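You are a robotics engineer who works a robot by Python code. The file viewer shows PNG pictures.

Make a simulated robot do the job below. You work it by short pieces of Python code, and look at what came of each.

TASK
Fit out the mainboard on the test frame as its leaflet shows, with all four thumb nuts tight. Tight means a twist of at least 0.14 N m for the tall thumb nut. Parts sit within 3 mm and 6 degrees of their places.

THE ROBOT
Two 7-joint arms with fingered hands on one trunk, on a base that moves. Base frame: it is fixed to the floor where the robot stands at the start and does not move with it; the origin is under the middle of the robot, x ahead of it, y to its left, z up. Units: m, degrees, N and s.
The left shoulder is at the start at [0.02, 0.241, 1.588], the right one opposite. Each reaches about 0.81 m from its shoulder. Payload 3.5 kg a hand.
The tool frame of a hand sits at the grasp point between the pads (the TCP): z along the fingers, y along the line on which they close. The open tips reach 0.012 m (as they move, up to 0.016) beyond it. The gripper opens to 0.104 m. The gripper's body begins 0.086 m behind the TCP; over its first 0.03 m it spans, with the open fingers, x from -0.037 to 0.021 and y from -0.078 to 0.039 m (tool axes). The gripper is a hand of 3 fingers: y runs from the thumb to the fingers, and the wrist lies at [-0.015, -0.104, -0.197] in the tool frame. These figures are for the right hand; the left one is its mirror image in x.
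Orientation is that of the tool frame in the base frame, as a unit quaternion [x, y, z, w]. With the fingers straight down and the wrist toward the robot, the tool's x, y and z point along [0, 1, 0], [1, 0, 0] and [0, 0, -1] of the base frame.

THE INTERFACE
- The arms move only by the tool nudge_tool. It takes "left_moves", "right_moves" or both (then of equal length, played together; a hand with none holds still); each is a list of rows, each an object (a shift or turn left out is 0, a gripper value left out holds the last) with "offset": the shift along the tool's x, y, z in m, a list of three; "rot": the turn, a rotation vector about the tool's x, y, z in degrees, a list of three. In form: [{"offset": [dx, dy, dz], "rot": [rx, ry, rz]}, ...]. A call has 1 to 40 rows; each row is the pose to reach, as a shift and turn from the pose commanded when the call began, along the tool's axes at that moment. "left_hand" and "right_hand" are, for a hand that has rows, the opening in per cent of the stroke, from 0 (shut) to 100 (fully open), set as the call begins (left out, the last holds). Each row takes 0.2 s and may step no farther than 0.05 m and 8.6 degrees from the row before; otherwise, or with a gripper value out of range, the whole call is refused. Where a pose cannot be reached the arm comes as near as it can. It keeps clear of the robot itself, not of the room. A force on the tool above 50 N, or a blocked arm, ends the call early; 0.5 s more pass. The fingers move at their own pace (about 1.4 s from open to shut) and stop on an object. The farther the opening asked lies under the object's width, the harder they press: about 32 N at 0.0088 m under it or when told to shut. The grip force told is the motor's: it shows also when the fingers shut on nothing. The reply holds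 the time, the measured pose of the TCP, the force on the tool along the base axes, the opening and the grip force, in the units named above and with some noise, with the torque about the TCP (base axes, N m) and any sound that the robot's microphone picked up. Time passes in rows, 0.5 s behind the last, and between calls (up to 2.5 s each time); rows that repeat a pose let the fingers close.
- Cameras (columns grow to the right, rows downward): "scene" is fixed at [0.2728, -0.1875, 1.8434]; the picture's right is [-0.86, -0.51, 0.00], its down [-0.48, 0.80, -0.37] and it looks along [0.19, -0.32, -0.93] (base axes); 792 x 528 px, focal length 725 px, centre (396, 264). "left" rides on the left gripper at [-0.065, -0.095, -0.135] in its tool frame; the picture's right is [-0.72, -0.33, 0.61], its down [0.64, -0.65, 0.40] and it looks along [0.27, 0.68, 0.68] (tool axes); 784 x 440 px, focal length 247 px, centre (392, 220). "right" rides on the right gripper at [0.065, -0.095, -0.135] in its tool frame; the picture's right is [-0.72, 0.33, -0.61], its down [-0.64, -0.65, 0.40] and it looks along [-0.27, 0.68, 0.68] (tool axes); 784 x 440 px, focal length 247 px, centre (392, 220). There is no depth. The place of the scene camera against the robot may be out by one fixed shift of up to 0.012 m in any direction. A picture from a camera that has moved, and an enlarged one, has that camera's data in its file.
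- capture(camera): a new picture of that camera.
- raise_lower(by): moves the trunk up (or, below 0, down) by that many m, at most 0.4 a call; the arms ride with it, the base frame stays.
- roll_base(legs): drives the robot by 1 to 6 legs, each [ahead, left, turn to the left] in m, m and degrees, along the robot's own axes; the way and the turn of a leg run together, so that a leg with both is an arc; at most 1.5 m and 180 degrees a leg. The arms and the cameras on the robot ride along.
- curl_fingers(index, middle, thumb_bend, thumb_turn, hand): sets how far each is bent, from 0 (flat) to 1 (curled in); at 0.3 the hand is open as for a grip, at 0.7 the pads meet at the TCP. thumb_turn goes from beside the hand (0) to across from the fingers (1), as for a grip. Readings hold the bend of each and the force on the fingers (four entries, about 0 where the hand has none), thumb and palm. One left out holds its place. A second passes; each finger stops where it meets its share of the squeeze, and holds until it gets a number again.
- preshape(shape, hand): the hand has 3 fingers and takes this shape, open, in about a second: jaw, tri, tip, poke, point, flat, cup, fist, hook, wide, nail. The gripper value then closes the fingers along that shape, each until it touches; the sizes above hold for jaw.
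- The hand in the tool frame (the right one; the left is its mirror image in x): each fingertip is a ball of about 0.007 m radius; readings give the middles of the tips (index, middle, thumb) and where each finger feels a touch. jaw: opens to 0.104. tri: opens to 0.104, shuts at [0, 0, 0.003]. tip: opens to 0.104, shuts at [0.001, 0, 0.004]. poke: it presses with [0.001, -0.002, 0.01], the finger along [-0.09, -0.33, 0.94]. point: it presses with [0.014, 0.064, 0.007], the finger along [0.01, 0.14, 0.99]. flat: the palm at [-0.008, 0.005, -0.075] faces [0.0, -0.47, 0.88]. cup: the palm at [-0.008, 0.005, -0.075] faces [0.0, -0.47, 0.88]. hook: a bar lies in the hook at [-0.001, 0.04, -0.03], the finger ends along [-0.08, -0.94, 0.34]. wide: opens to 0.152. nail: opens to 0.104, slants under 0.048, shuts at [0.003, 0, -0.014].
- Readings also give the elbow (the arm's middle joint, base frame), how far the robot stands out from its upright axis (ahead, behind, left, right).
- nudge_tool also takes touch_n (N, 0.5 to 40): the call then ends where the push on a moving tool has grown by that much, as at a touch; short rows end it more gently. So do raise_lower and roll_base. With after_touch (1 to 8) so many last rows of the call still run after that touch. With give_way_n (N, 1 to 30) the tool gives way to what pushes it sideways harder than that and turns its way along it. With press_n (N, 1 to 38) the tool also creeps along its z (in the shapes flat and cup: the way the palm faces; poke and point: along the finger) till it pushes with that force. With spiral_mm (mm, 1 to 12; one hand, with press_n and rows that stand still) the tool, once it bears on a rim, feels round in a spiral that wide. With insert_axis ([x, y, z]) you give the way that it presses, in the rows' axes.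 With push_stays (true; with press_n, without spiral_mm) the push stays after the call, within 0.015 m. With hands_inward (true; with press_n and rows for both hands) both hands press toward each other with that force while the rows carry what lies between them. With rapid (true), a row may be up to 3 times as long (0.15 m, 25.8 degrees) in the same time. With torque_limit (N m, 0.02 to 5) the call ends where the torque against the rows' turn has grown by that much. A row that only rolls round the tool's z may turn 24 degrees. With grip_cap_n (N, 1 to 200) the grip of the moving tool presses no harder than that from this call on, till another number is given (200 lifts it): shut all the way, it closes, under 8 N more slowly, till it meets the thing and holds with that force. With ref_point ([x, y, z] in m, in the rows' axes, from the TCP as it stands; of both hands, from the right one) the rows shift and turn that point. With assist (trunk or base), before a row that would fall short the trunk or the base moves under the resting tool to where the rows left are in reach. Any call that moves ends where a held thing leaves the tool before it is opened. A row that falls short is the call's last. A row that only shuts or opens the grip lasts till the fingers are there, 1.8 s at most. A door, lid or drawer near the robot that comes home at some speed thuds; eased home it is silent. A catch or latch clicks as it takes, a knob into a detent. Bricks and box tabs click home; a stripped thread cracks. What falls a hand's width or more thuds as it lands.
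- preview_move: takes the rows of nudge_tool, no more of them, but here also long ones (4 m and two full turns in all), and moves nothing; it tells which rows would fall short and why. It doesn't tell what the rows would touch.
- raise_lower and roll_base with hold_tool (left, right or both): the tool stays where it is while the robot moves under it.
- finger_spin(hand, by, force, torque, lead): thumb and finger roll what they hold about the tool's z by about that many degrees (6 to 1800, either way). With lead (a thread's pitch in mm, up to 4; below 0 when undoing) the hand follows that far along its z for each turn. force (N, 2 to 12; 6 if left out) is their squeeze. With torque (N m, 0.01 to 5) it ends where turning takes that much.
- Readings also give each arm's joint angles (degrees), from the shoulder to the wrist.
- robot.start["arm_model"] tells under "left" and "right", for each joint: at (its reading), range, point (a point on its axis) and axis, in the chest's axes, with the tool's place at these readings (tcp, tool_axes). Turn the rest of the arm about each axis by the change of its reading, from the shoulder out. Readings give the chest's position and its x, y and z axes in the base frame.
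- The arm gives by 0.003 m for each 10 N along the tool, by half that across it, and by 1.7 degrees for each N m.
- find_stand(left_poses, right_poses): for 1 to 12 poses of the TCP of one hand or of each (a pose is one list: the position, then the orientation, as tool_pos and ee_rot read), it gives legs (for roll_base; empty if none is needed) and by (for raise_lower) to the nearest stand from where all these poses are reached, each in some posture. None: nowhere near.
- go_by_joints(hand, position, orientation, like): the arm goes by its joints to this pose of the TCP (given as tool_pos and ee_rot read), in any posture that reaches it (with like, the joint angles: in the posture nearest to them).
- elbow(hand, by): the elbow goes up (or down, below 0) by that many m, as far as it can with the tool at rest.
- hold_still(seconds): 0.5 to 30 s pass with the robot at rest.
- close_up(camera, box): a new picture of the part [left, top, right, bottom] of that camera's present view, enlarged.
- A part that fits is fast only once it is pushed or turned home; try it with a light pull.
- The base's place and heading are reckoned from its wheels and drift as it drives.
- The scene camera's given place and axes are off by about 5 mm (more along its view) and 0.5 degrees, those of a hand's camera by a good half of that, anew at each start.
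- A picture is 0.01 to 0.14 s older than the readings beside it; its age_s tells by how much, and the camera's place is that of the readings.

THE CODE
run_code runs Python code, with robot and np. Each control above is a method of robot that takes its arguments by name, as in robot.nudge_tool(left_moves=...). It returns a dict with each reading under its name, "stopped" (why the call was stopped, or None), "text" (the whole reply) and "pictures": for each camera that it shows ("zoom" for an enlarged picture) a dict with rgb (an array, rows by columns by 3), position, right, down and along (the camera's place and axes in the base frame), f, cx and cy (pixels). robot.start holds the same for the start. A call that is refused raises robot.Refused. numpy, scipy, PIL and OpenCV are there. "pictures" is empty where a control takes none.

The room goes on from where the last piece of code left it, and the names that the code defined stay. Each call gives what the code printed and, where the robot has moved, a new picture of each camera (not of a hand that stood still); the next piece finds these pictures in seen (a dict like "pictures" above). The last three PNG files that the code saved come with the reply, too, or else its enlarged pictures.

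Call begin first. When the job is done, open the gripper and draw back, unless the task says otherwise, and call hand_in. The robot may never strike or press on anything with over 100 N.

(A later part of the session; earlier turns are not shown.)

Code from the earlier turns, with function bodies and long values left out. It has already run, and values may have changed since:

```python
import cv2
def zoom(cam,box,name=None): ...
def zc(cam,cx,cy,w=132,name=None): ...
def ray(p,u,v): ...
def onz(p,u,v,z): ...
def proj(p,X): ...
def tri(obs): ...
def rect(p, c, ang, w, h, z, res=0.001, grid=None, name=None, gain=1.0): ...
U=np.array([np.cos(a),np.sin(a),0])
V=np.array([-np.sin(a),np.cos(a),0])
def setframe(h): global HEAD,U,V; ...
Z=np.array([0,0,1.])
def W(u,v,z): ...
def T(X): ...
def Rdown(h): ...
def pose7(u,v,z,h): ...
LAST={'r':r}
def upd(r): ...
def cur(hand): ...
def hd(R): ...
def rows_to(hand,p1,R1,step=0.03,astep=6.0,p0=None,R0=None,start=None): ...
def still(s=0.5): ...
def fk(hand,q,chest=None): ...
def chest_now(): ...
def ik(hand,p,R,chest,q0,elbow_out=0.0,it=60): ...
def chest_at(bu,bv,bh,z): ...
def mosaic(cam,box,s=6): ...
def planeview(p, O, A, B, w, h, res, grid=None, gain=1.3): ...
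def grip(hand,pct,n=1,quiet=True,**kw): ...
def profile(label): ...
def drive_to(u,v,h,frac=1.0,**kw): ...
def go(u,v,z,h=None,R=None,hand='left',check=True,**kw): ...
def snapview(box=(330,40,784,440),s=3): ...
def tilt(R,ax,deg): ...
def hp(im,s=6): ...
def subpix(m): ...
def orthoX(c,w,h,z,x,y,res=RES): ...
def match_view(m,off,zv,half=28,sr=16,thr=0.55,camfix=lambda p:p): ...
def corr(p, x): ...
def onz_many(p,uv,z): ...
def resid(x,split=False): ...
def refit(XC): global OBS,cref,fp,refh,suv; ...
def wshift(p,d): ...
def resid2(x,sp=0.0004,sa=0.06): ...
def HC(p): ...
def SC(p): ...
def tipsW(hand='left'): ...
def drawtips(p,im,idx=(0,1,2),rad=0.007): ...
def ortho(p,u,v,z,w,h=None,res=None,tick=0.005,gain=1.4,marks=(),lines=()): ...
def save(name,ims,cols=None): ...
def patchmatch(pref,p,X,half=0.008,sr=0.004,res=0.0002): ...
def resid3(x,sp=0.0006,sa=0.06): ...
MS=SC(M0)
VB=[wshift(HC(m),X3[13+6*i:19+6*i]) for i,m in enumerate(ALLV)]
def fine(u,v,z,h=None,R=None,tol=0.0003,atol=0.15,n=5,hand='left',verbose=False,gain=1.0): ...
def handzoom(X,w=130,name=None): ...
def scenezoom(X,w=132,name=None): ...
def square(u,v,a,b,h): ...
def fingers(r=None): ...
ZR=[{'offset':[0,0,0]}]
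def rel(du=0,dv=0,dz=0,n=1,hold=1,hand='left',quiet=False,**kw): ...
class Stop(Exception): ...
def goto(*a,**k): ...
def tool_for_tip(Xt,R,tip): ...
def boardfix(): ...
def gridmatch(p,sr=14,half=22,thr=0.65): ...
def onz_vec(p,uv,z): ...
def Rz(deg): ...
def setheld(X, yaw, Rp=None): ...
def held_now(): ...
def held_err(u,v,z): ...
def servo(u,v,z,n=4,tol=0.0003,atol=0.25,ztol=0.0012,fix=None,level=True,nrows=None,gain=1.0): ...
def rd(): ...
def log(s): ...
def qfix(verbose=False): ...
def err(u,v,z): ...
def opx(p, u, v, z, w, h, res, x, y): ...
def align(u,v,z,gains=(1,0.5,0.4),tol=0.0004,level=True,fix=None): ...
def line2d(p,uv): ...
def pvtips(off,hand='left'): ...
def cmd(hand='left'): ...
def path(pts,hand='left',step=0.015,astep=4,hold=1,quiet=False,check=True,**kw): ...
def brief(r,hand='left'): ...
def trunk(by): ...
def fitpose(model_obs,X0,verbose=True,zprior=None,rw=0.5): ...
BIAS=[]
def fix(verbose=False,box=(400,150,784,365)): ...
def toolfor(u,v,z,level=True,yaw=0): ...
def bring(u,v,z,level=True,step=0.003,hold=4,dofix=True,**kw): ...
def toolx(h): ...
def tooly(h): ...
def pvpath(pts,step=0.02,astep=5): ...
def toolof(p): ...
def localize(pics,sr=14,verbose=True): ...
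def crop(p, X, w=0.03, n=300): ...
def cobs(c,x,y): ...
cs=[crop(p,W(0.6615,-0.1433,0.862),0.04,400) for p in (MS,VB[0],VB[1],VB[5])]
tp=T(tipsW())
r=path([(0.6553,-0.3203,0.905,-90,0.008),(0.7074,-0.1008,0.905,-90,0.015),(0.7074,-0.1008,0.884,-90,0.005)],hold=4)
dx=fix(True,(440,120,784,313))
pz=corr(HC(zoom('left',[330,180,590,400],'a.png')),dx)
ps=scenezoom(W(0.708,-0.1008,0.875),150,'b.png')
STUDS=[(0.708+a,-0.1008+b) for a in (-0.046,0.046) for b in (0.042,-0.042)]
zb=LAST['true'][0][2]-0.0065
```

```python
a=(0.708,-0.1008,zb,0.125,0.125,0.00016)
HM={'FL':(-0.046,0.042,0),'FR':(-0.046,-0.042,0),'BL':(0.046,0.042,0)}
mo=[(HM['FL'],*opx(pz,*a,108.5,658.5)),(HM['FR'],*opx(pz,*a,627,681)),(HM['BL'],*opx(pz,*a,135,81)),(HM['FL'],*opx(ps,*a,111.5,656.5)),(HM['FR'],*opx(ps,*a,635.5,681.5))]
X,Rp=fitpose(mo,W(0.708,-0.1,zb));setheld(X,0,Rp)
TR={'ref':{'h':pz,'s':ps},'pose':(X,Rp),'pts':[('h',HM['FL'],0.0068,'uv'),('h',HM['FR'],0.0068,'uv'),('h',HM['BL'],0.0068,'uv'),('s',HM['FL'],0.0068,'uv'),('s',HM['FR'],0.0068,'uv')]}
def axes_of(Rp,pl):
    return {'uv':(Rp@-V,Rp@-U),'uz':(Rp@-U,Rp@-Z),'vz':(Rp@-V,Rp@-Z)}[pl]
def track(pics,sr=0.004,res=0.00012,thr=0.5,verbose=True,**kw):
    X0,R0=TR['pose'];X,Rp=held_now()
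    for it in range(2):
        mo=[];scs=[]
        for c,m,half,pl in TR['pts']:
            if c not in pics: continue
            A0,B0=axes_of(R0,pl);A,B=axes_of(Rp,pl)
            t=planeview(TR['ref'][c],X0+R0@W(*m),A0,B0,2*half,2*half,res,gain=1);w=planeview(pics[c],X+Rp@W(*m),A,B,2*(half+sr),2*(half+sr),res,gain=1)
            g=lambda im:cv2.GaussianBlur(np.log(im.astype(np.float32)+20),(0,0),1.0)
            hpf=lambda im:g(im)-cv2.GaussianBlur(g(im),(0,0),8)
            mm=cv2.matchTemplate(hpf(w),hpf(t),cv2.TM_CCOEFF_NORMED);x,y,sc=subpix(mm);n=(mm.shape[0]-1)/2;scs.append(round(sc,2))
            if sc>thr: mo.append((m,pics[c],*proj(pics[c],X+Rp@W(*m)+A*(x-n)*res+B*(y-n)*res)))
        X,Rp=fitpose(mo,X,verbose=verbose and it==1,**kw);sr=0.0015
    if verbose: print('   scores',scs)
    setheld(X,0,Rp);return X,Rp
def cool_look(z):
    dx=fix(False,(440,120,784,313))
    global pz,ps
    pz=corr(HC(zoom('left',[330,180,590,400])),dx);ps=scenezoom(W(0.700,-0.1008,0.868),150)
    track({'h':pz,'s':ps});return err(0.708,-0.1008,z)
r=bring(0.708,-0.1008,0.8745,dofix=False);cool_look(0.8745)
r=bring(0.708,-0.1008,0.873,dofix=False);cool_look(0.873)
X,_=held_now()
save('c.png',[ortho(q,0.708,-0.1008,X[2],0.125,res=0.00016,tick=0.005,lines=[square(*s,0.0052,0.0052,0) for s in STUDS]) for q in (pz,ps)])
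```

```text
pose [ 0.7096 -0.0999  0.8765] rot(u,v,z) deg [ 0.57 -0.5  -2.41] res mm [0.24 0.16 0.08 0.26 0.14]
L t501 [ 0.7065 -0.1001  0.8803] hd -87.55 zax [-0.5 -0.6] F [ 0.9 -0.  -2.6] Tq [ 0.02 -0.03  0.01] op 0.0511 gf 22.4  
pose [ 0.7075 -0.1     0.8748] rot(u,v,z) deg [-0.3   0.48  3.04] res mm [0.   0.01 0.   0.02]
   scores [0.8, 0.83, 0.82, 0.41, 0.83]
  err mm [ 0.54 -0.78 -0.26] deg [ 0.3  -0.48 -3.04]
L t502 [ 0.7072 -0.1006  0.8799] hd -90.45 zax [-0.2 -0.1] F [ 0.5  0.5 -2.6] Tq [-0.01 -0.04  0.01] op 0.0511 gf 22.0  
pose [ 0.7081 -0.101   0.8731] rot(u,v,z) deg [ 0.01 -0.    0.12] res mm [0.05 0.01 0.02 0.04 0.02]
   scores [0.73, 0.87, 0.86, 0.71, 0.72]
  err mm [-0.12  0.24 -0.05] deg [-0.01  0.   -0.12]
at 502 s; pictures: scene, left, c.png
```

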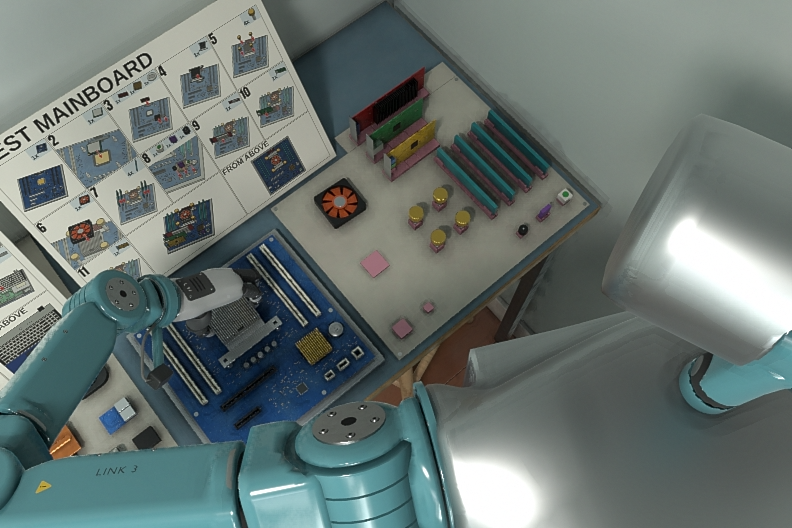

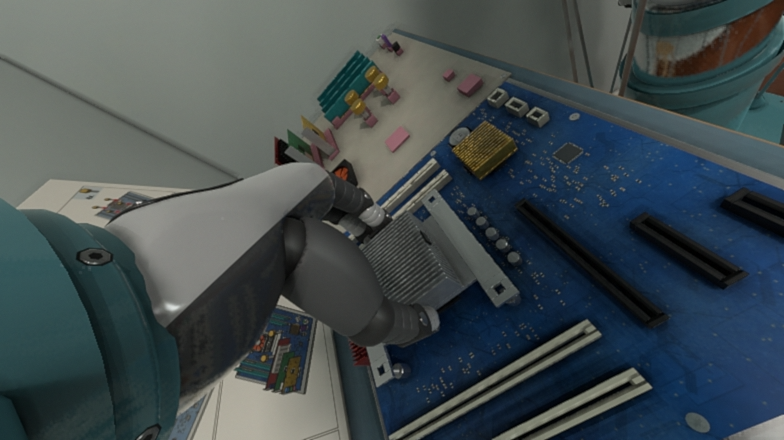

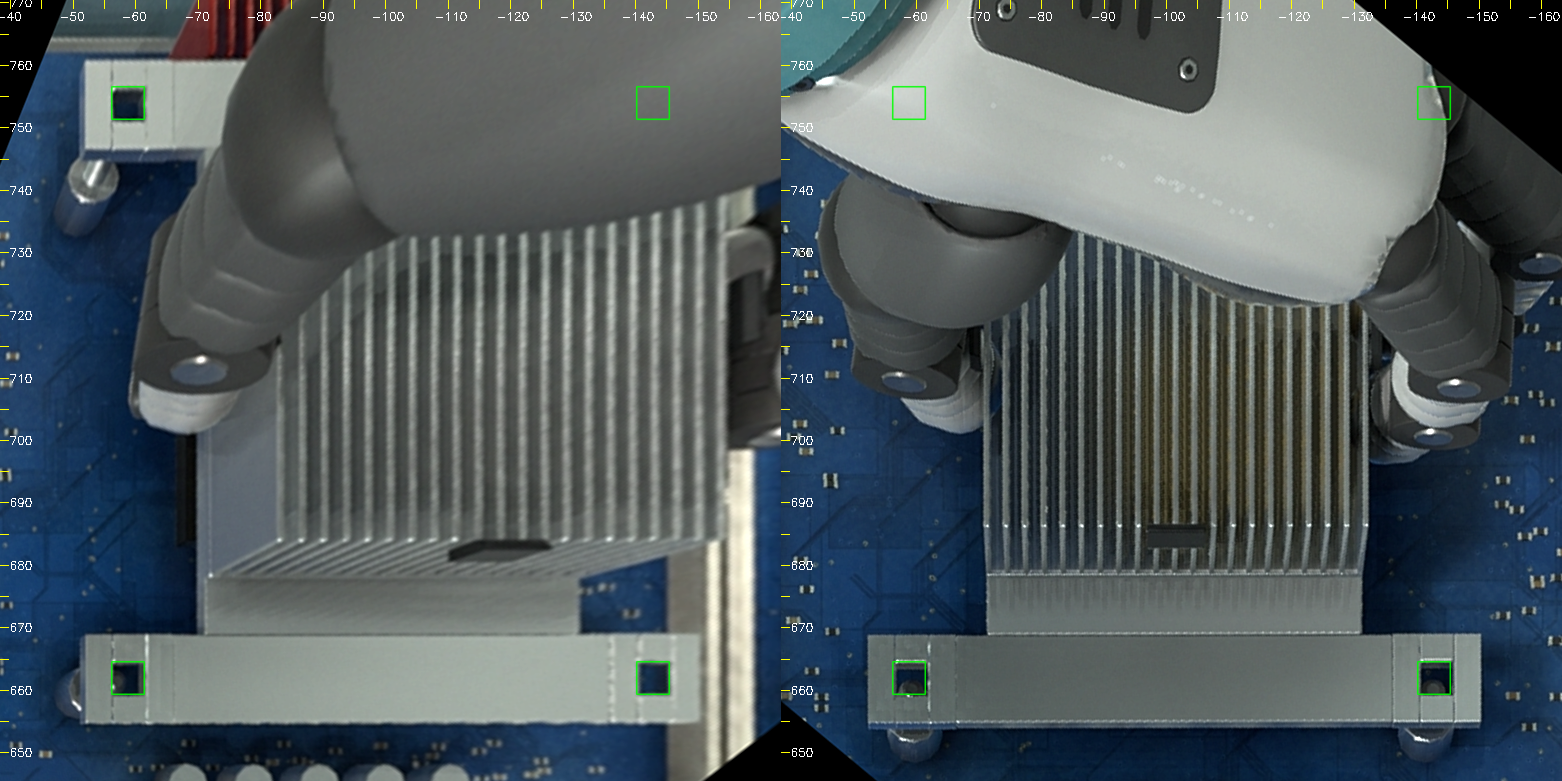

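```python
r=bring(0.708,-0.1008,0.855,step=0.0015,hold=0,touch_n=4,dofix=False);fingers()
r=still(0.5);cool_look(0.858);X,_=held_now()
save('c.png',[ortho(q,0.708,-0.1008,X[2],0.125,res=0.00016,tick=0.005,lines=[square(*s,0.0052,0.0052,0) for s in STUDS]) for q in (pz,ps)])
```

```text
L t506 [ 0.7063 -0.1014  0.8651] hd -90.45 zax [-0.1 -0.2] F [-0.1  0.3 -2.2] Tq [-0.01  0.02  0.04] op 0.0502 gf 22.1 TOUCH stopped in row 12  
   tips [[-0.0059, 0.0344, 0.004], [0.0111, 0.0342, 0.0039], [0.0004, -0.0347, 0.0027]] ff [13.2, 8.1, 0.1, 0.1, 21.9, 0.0] [('left_touch', [[-0.0055, 0.03, 0.0038], [0.0109, 0.0294, 0.0041], [0.0, -0.0306, 0.0025]])]
pose [ 0.7077 -0.1012  0.8583] rot(u,v,z) deg [0. 0. 0.] res mm []
   scores [0.17, 0.42, 0.24, 0.21, 0.37]
  err mm [ 0.33  0.43 -0.29] deg [0. 0. 0.]
at 506 s; pictures: scene, left, c.png
```

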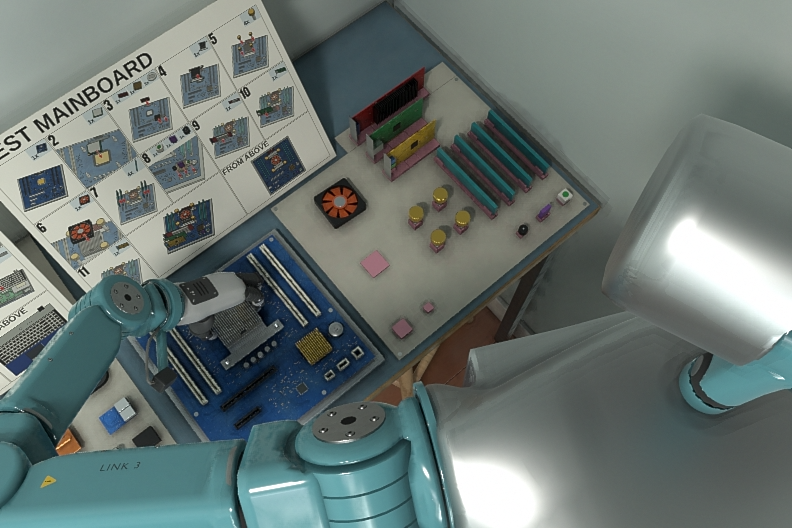

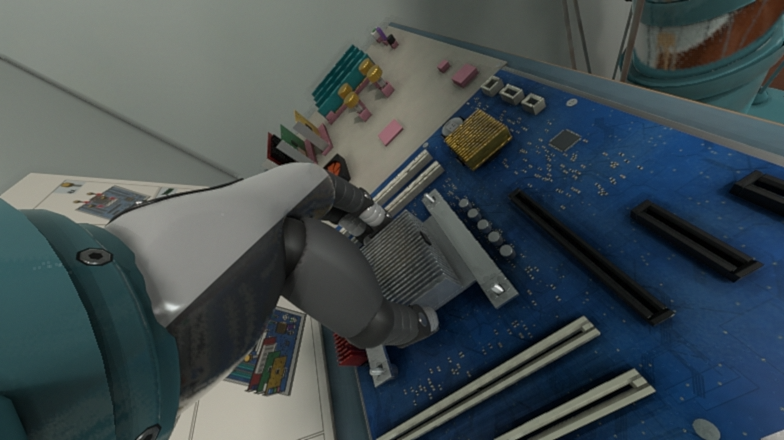

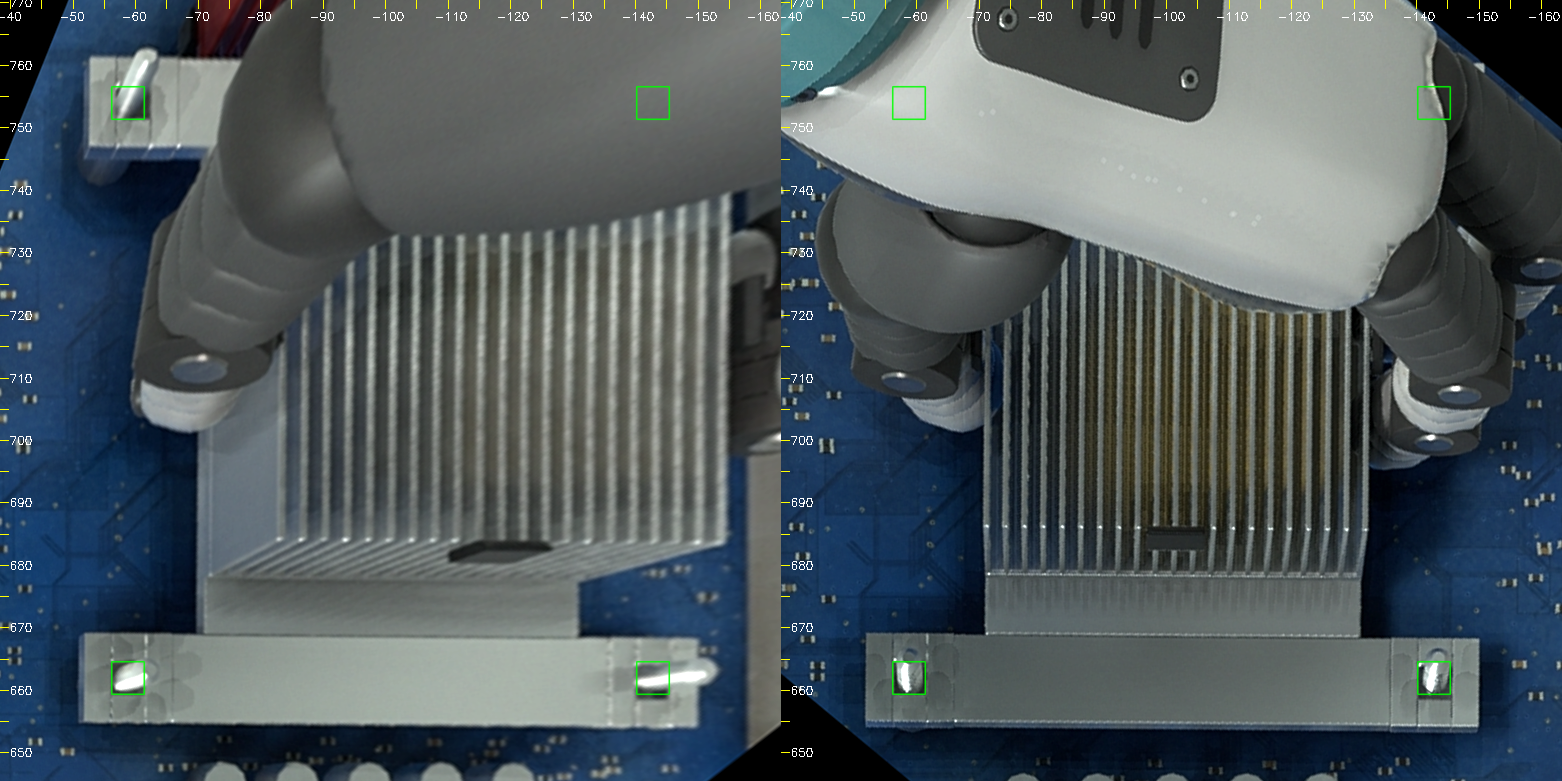

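```python
r=upd(robot.nudge_tool(left_moves=ZR*7,press_n=8));brief(r)
r=grip('left',70,n=4,quiet=False);r=rel(dz=0.06,n=8)
r=path([(0.66,-0.36,0.93,-80,0.025)],hold=3)
ps=scenezoom(W(0.708,-0.1008,0.86),150)
save('a.png',ortho(ps,0.708,-0.1008,0.858,0.125,res=0.00016,tick=0.005,lines=[square(*s,0.0052,0.0052,0) for s in STUDS]))
pz=handzoom(W(0.64,-0.43,0.85),200,'b.png')
save('c.png',[ortho(p,0.64,-0.43,0.866,0.09,res=0.00018,tick=0.005) for p in (MS,VB[7],VB[10])])
```

```text
L t508 [ 0.7063 -0.1018  0.8637] hd -90.45 zax [-0.1 -0.2] F [-1.7  1.6  6.2] Tq [0.04 0.   0.02] op 0.0502 gf 22.2  
L t510 [ 0.7073 -0.1013  0.8649] hd -90.45 zax [-0.1 -0.1] F [ 0.7  0.1 -0.4] Tq [ 0.05 -0.02 -0.02] op 0.0732 gf 0.0  
L t512 [ 0.7064 -0.102   0.9211] hd -90.45 zax [-0.1 -0.1] F [-0.9  0.3 -0.3] Tq [0.02 0.01 0.  ] op 0.0732 gf 0.0  
L t515 [ 0.6597 -0.3624  0.9304] hd -80.29 zax [-0.   0.1] F [ 1.   0.7 -0.7] Tq [-0.03 -0.01  0.01] op 0.0732 gf 0.0
at 515 s; pictures: scene, left, a.png, b.png, c.png
```

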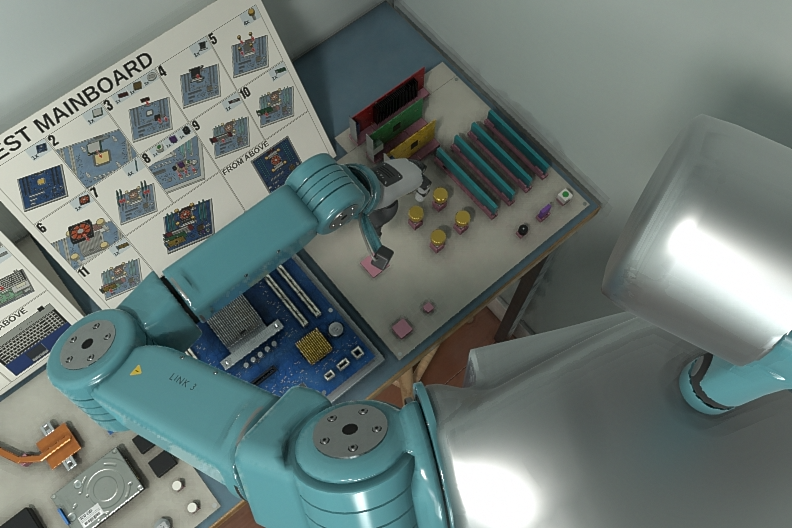

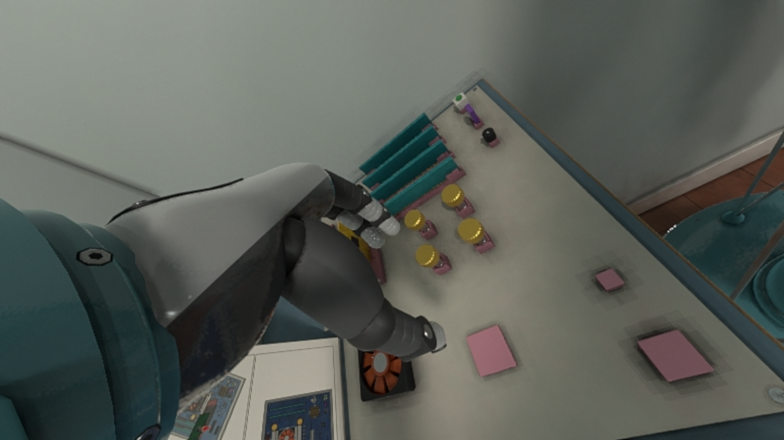

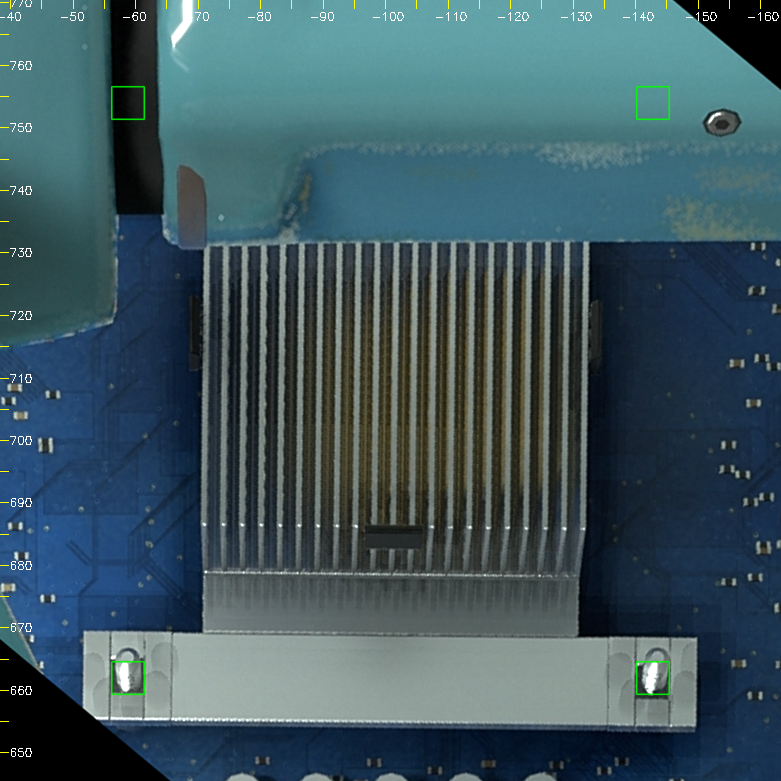

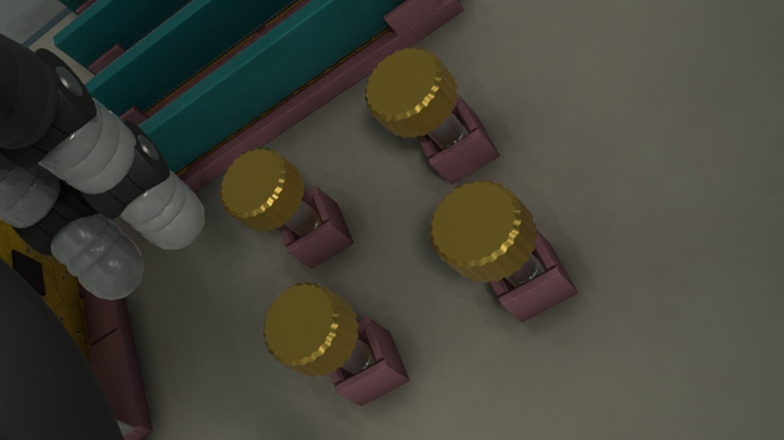

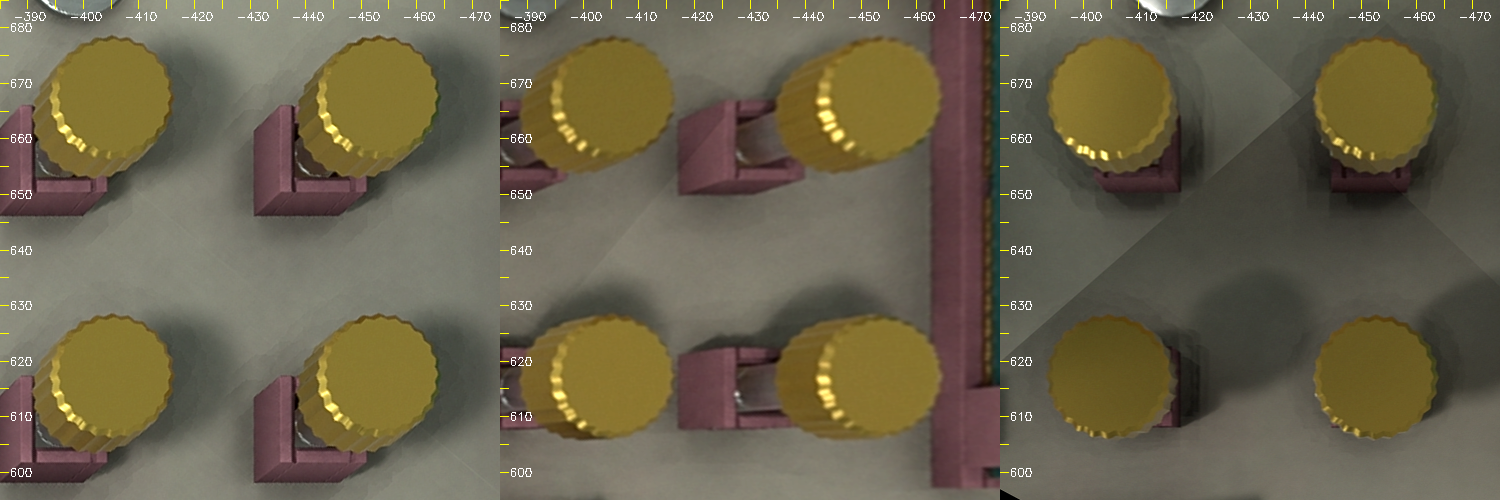

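```python
NUTS={'FL':(0.6172,-0.4051),'FR':(0.6172,-0.4529),'BL':(0.6673,-0.405),'BR':(0.6673,-0.4529)}
def picknut(k,h=-90,force=8):
    c=np.array(NUTS[k])+0.0012*tooly(h)
    if LAST['r']['left_shape']!='tip': upd(robot.preshape(shape='tip',hand='left'))
    grip('left',31,n=4)
    r=path([(*c,0.925,h,0.025),(*c,0.885,h,0.012)],hold=1)
    r=path([(*c,0.8628,h,0.004)],hold=3,touch_n=2.5);assert not r['stopped']
    r=upd(robot.nudge_tool(left_moves=ZR*7,left_hand=0,grip_cap_n=force));brief(r);fingers()
    r=rel(dz=0.02,n=6,hold=2);fingers()
    return HC(zoom('left',[345,225,495,325],'a.png'))
pz=picknut('FL')
```

```text
L t520 [ 0.6175 -0.4062  0.8846] hd -89.98 zax [-0.   0.1] F [-1.2  0.7 -0.5] Tq [0.01 0.01 0.03] op 0.0302 gf 0.0  
L t522 [ 0.6182 -0.4057  0.8631] hd -89.98 zax [-0.   0.1] F [ 0.5 -0.2  0.5] Tq [-0.02 -0.02 -0.01] op 0.0302 gf 0.0  
L t524 [ 0.6182 -0.4057  0.863 ] hd -89.98 zax [-0.   0.1] F [1.2 0.1 0. ] Tq [-0.04 -0.03 -0.01] op 0.0171 gf 3.4  
   tips [[-0.0001, 0.0174, 0.0037], [0.0094, -0.0028, -0.0554], [-0.0001, -0.0162, 0.0026]] ff [3.6, 0.1, 0.0, 0.0, 3.7, 0.0] [('left_touch', [[-0.0007, 0.0124, 0.0044], None, [-0.0003, -0.0095, 0.0024]])]
L t526 [ 0.6169 -0.4075  0.8829] hd -89.98 zax [-0.   0.1] F [ 0.3 -0.9 -0.3] Tq [ 0.02 -0.05 -0.01] op 0.017 gf 3.2  
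   tips [[-0.0001, 0.0174, 0.0037], [0.0094, -0.0028, -0.0554], [-0.0001, -0.0162, 0.0026]] ff [3.7, 0.1, 0.0, 0.1, 3.6, 0.1] [('left_touch', [[-0.0021, 0.0125, 0.0048], None, [-0.0008, -0.0098, 0.003]])]
at 526 s; pictures: scene, left, a.png
```

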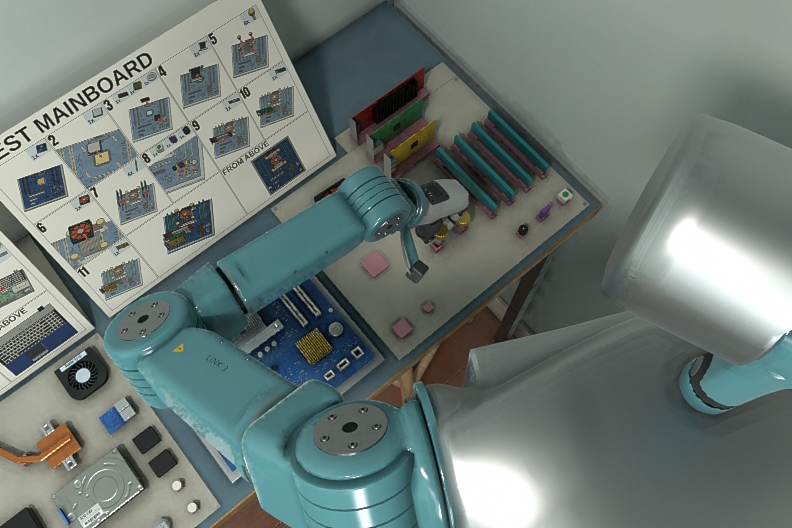

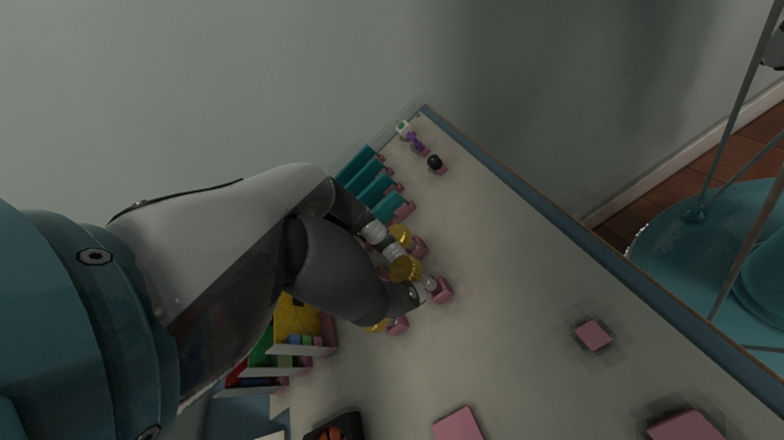

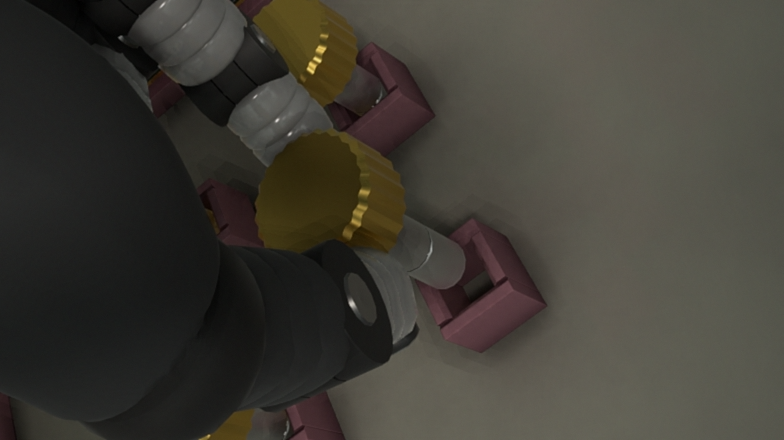

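```python
r=upd(robot.nudge_tool(left_moves=ZR*4,left_hand=0,grip_cap_n=9));brief(r);fingers()
ST={'FL':STUDS[0],'FR':STUDS[1],'BL':STUDS[2],'BR':STUDS[3]};print(ST)
def nutcarry(k,h=-90):
    s=ST[k];p=T(cur('left')[0])
    r=path([(p[0],p[1],0.935,h,0.012),(s[0],s[1]-0.0005,0.935,h,0.018),(s[0],s[1]-0.0005,0.912,h,0.006)],hold=4);fingers()
    BIAS.clear()
nutcarry('FL')
dx=fix(True,(440,120,784,400))
pz=corr(HC(zoom('left',[360,240,490,313],'a.png')),dx);ps=scenezoom(W(*ST['FL'],0.885),100,'b.png')
```

```text
L t527 [ 0.6169 -0.4074  0.8827] hd -89.98 zax [-0.   0.1] F [-0.1  0.4  0.2] Tq [-0.01 -0.01  0.01] op 0.017 gf 4.5  
   tips [[-0.0001, 0.0174, 0.0037], [0.0094, -0.0028, -0.0554], [-0.0001, -0.0162, 0.0026]] ff [3.7, 0.0, 0.0, 0.0, 3.6, 0.0] [('left_touch', [[-0.0021, 0.0114, 0.0039], None, [-0.0014, -0.0097, 0.0034]])]
{'FL': (0.6619999999999999, -0.0588), 'FR': (0.6619999999999999, -0.1428), 'BL': (0.754, -0.0588), 'BR': (0.754, -0.1428)}
L t534 [ 0.6632 -0.0593  0.9127] hd -89.98 zax [-0.   0.1] F [ 0.6  0.  -0.4] Tq [ 0.02 -0.03  0.02] op 0.0159 gf 3.5  
   tips [[-0.0001, 0.0174, 0.0037], [0.0094, -0.0028, -0.0554], [-0.0001, -0.0162, 0.0026]] ff [3.7, 0.0, 0.1, 0.1, 3.6, 0.0] [('left_touch', [[-0.0018, 0.0119, 0.0035], None, [-0.0021, -0.0098, 0.0043]])]
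localize n 239 res 0.039 mm true-read TCP mm [ 0.16  0.18 -0.05] rot [0.08 0.02 0.09]
at 534 s; pictures: scene, left, a.png, b.png
```

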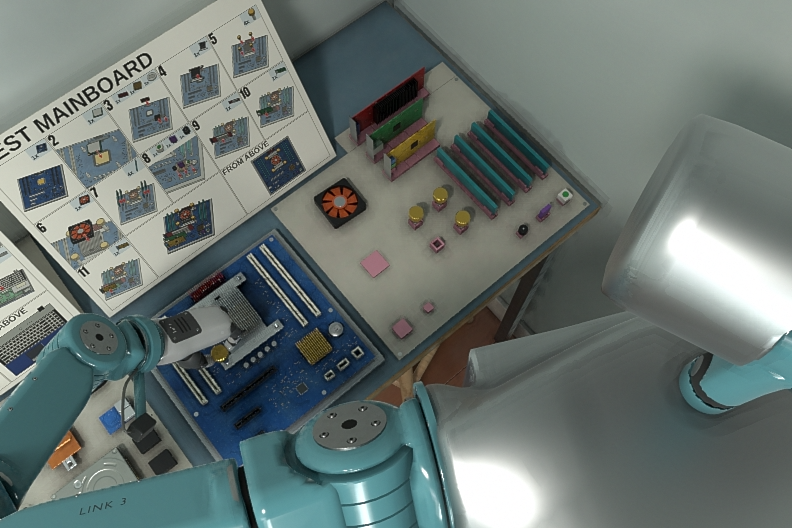

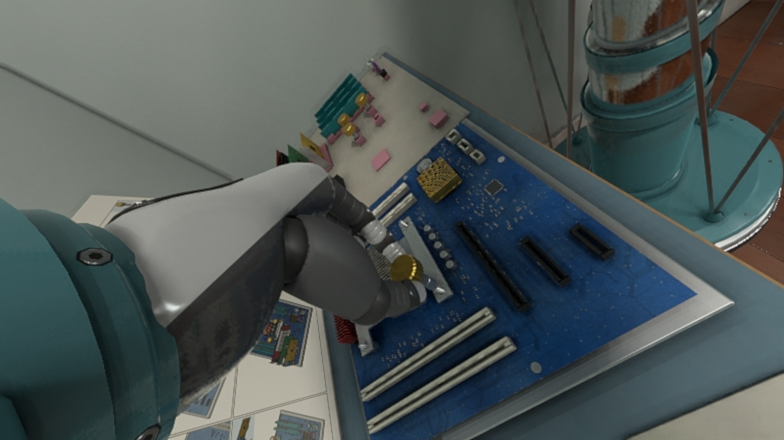

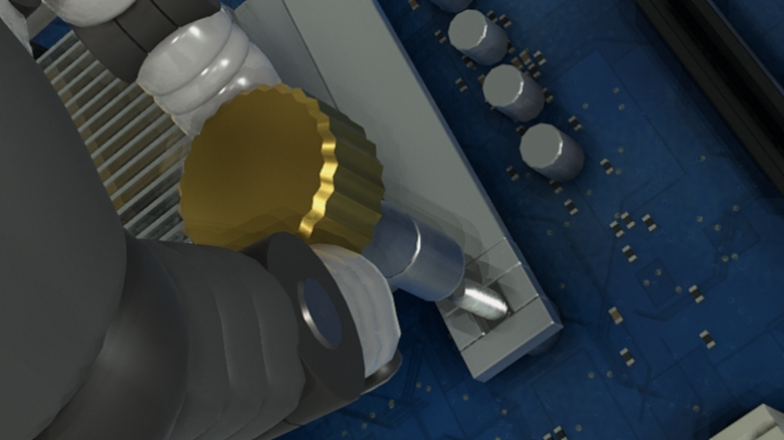

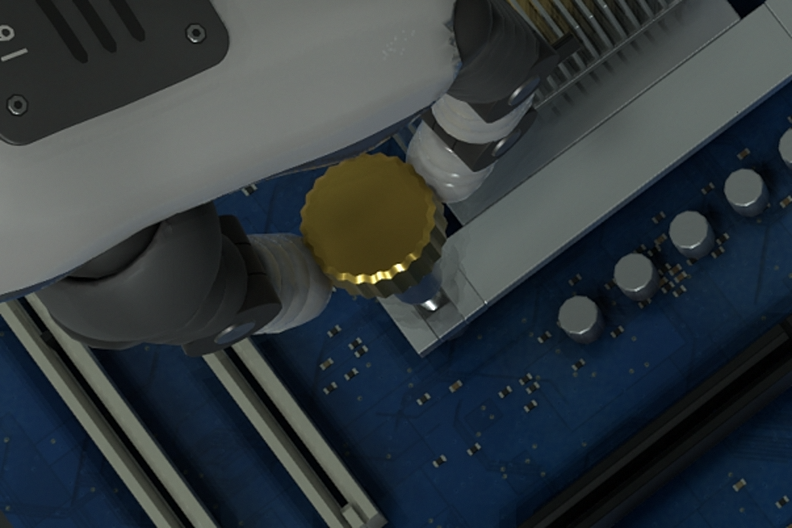

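```python
import inspect
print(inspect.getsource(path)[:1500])
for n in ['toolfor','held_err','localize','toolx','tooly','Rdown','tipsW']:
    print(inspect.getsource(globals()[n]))
r=still(0.5);brief(r);fingers()
dx=fix(True,(440,120,784,400))
pz=corr(HC(zoom('left',[360,240,490,313],'a.png')),dx) if False else HC(zoom('left',[360,240,490,313],'a.png'))
ps=scenezoom(W(0.662,-0.0588,0.88),100,'b.png')
```

```text
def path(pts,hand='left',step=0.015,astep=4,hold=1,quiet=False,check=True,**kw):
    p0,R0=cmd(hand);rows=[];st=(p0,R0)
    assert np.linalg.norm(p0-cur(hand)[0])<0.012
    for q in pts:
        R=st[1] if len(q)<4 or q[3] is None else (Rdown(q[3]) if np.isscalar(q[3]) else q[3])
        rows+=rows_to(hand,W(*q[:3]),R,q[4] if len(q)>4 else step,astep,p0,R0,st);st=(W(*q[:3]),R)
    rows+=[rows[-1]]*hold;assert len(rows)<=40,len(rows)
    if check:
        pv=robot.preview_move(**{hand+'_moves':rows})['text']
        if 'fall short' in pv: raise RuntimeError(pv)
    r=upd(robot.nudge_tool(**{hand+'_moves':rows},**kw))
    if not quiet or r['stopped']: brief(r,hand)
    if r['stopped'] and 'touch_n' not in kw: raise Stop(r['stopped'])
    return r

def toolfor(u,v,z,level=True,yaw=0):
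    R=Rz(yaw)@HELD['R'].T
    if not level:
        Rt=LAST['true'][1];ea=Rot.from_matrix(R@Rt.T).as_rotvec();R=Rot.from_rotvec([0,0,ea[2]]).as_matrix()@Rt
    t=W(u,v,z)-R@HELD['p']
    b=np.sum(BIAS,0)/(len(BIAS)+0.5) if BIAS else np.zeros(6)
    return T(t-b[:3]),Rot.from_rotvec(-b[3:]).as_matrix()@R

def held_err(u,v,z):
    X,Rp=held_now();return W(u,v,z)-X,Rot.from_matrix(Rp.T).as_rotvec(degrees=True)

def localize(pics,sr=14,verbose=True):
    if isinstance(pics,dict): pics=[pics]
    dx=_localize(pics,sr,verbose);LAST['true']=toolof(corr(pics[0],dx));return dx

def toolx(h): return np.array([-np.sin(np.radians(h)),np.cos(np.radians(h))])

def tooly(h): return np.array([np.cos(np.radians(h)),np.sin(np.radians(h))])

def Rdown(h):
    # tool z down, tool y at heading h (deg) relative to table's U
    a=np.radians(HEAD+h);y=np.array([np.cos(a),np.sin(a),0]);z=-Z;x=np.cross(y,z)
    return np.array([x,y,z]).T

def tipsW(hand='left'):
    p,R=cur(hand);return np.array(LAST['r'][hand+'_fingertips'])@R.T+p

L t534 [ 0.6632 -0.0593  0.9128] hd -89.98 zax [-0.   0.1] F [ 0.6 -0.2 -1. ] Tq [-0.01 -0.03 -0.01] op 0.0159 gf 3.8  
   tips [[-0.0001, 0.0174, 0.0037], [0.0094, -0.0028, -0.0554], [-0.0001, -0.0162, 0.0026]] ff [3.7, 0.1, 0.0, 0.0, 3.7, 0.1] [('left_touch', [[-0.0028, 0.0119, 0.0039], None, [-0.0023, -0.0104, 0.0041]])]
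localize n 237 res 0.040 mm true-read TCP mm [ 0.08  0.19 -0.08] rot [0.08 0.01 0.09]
at 534 s; pictures: scene, a.png, b.png
```

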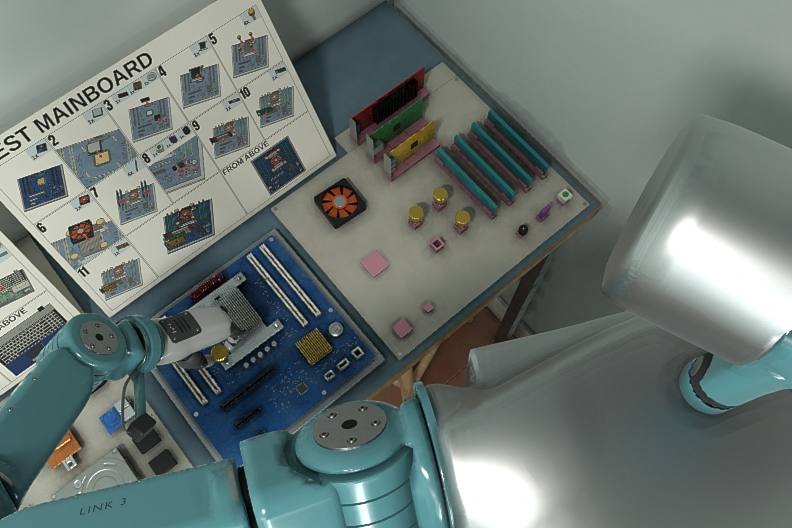

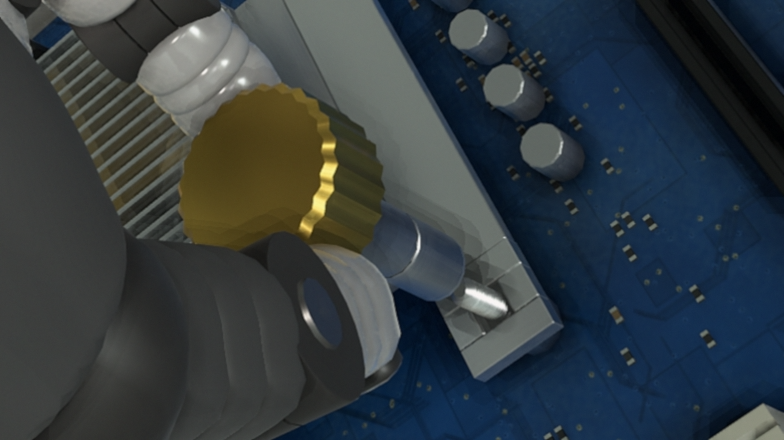

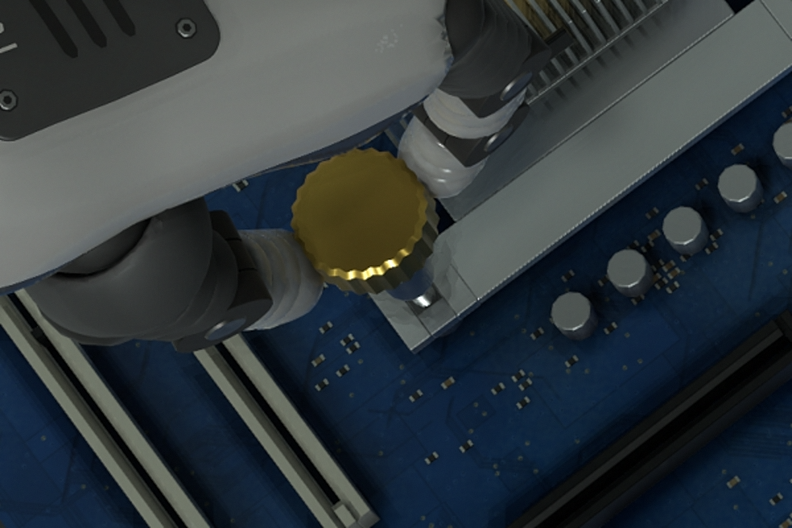

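```python
pzc=corr(pz,dx)
def circ(X,R,r,z,n=48):
    a=np.linspace(0,2*np.pi,n,endpoint=False);return X+(np.c_[r*np.cos(a),r*np.sin(a),np.full(n,z)])@R.T
def draw(p,polys,col=(0,255,0),im=None,gain=1.3):
    im=np.clip(p['rgb']*gain,0,255).astype(np.uint8).copy() if im is None else im
    for P in polys:
        c=proj(p,P);cv2.polylines(im,[np.round((c-0.5)*16).astype(np.int32)],True,col,1,cv2.LINE_AA,4)
    return im
def nutpolys(X,R): return [circ(X,R,0.011,0.041),circ(X,R,0.011,0.029),circ(X,R,0.0045,0)]
def studpolys(k): return [circ(W(*ST[k],0),np.eye(3),0.002,z) for z in (0.858,0.8671)]
X,R=fitpose([((0,0,0.041),pzc,256,176),((0,0,0.041),ps,360,213),((0,0,0),pzc,436,268)],W(0.662,-0.0588,0.875),zprior=(0.875,0.001))
save('a.png',[draw(p,studpolys('FL'),(255,0,0),draw(p,nutpolys(X,R))) for p in (pzc,ps)],1)
```

```text
pose [ 0.6607 -0.0594  0.8754] rot(u,v,z) deg [ 1.49 -0.46 -0.  ] res mm [0.04 0.04 0.  ]
at 534 s; pictures: a.png
```

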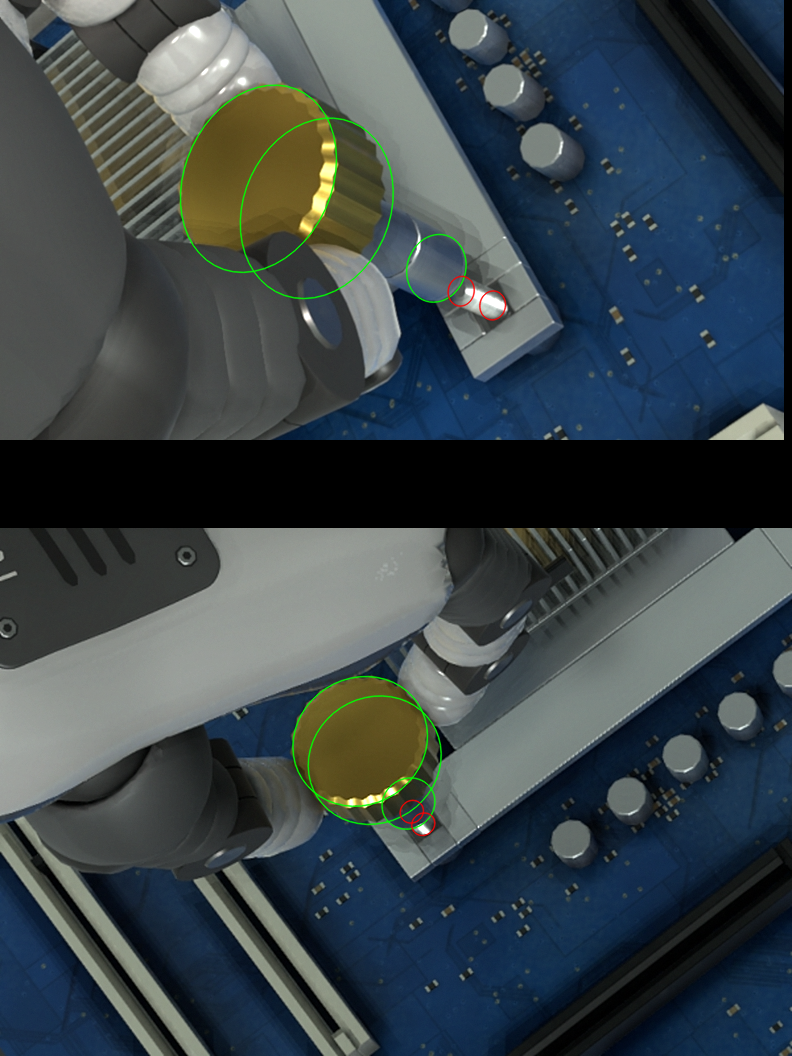

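```python
def nutpolys(X,R): return [circ(X,R,0.011,0.041),circ(X,R,0.011,0.031),circ(X,R,0.0045,0)]
setheld(X,0,R)
r=bring(0.662,-0.0588,0.870,level=False,hold=4,dofix=False)
dx=fix(True,(440,120,784,400));err(0.662,-0.0588,0.870)
pz=corr(HC(zoom('left',[360,240,490,313])),dx);ps=scenezoom(W(0.662,-0.0588,0.88),100)
X,R=held_now()
save('a.png',[draw(p,studpolys('FL'),(255,0,0),draw(p,nutpolys(X,R))) for p in (pz,ps)],1)
```

```text
L t536 [ 0.6642 -0.0586  0.9061] hd -89.98 zax [-0.   0.1] F [ 0.7  0.1 -1. ] Tq [-0.01  0.01 -0.04] op 0.0159 gf 4.3  
localize n 231 res 0.041 mm true-read TCP mm [0.56 1.15 1.02] rot [-0.06  0.1  -0.  ]
  err mm [-0.64 -0.11 -0.12] deg [-1.47  0.45  0.02]
at 536 s; pictures: scene, left, a.png
```

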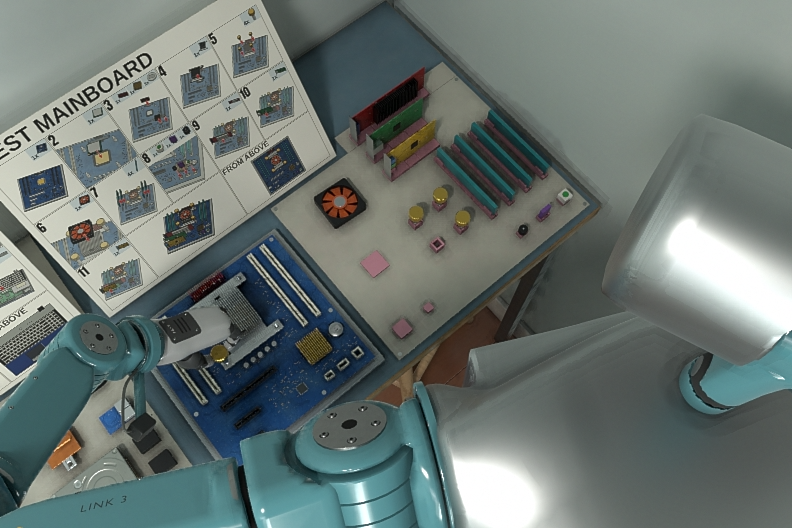

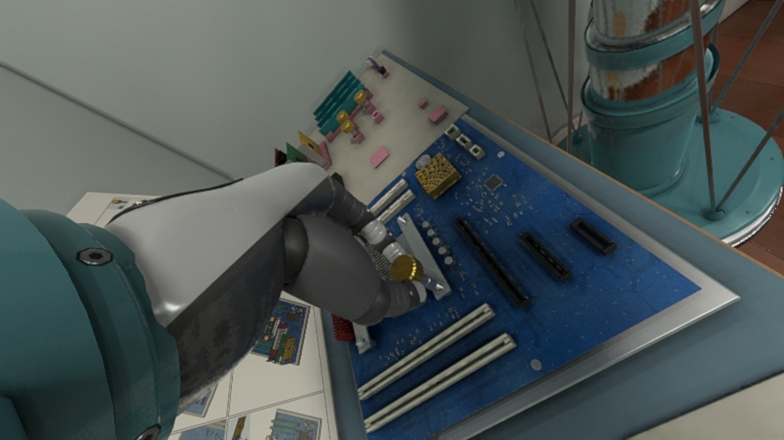

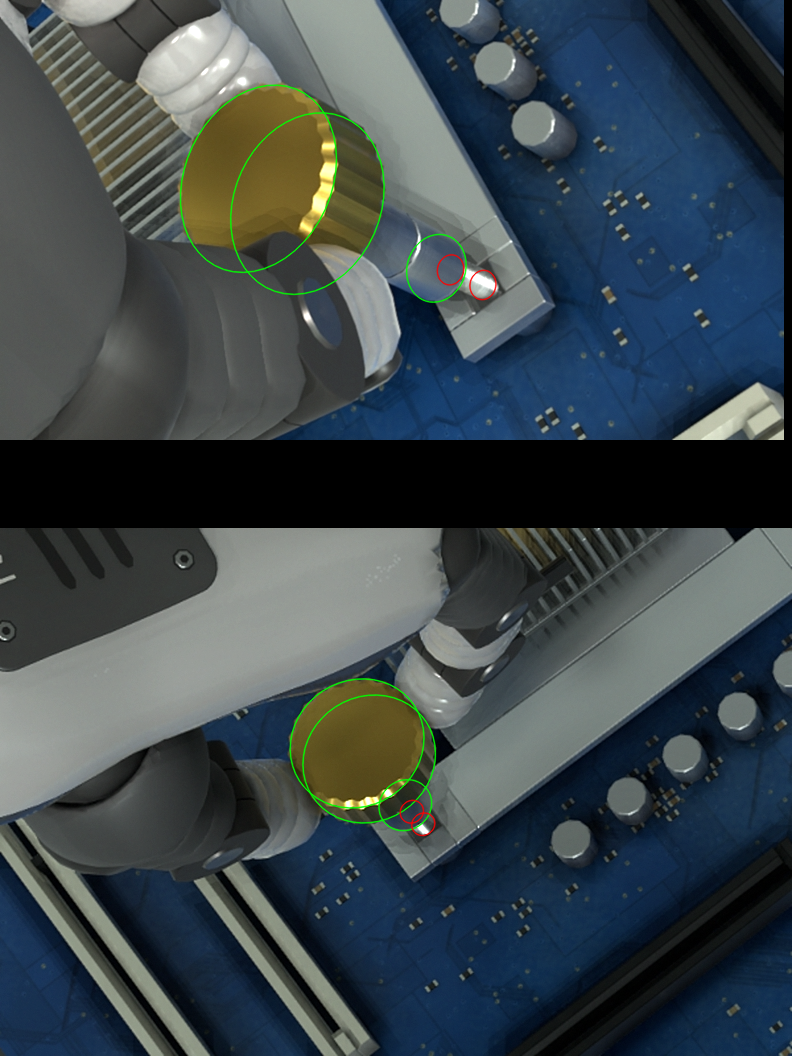

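```python
r=bring(0.662,-0.0588,0.860,level=False,step=0.0012,hold=2,dofix=False,touch_n=2.0)
r=still(0.5);brief(r);fingers()
dx=fix(True,(440,120,784,400));err(0.662,-0.0588,0.8671)
pz=corr(HC(zoom('left',[360,240,490,313])),dx);ps=scenezoom(W(0.662,-0.0588,0.88),100)
X,R=held_now()
save('a.png',[draw(p,studpolys('FL'),(255,0,0),draw(p,nutpolys(X,R))) for p in (pz,ps)],1)
```

```text
L t538 [ 0.664  -0.0579  0.8975] hd -89.98 zax [0. 0.] F [ 0.9  0.4 -1. ] Tq [ 0.    0.02 -0.02] op 0.0175 gf 4.2  
L t538 [ 0.664  -0.0579  0.8975] hd -89.98 zax [0. 0.] F [ 1.   0.5 -0.4] Tq [-0.06  0.02  0.  ] op 0.0175 gf 4.3  
   tips [[-0.0001, 0.0174, 0.0037], [0.0094, -0.0028, -0.0554], [-0.0001, -0.0162, 0.0026]] ff [3.7, 0.0, 0.1, 0.0, 4.0, 0.1] [('left_touch', [[-0.0016, 0.012, 0.0036], None, [-0.0015, -0.0102, 0.0036]])]
localize n 236 res 0.037 mm true-read TCP mm [ 1.4  -0.26  0.37] rot [0.01 0.04 0.04]
  err mm [-0.26 -0.35  6.78] deg [-1.46  0.45 -0.  ]
at 538 s; pictures: scene, left, a.png
```

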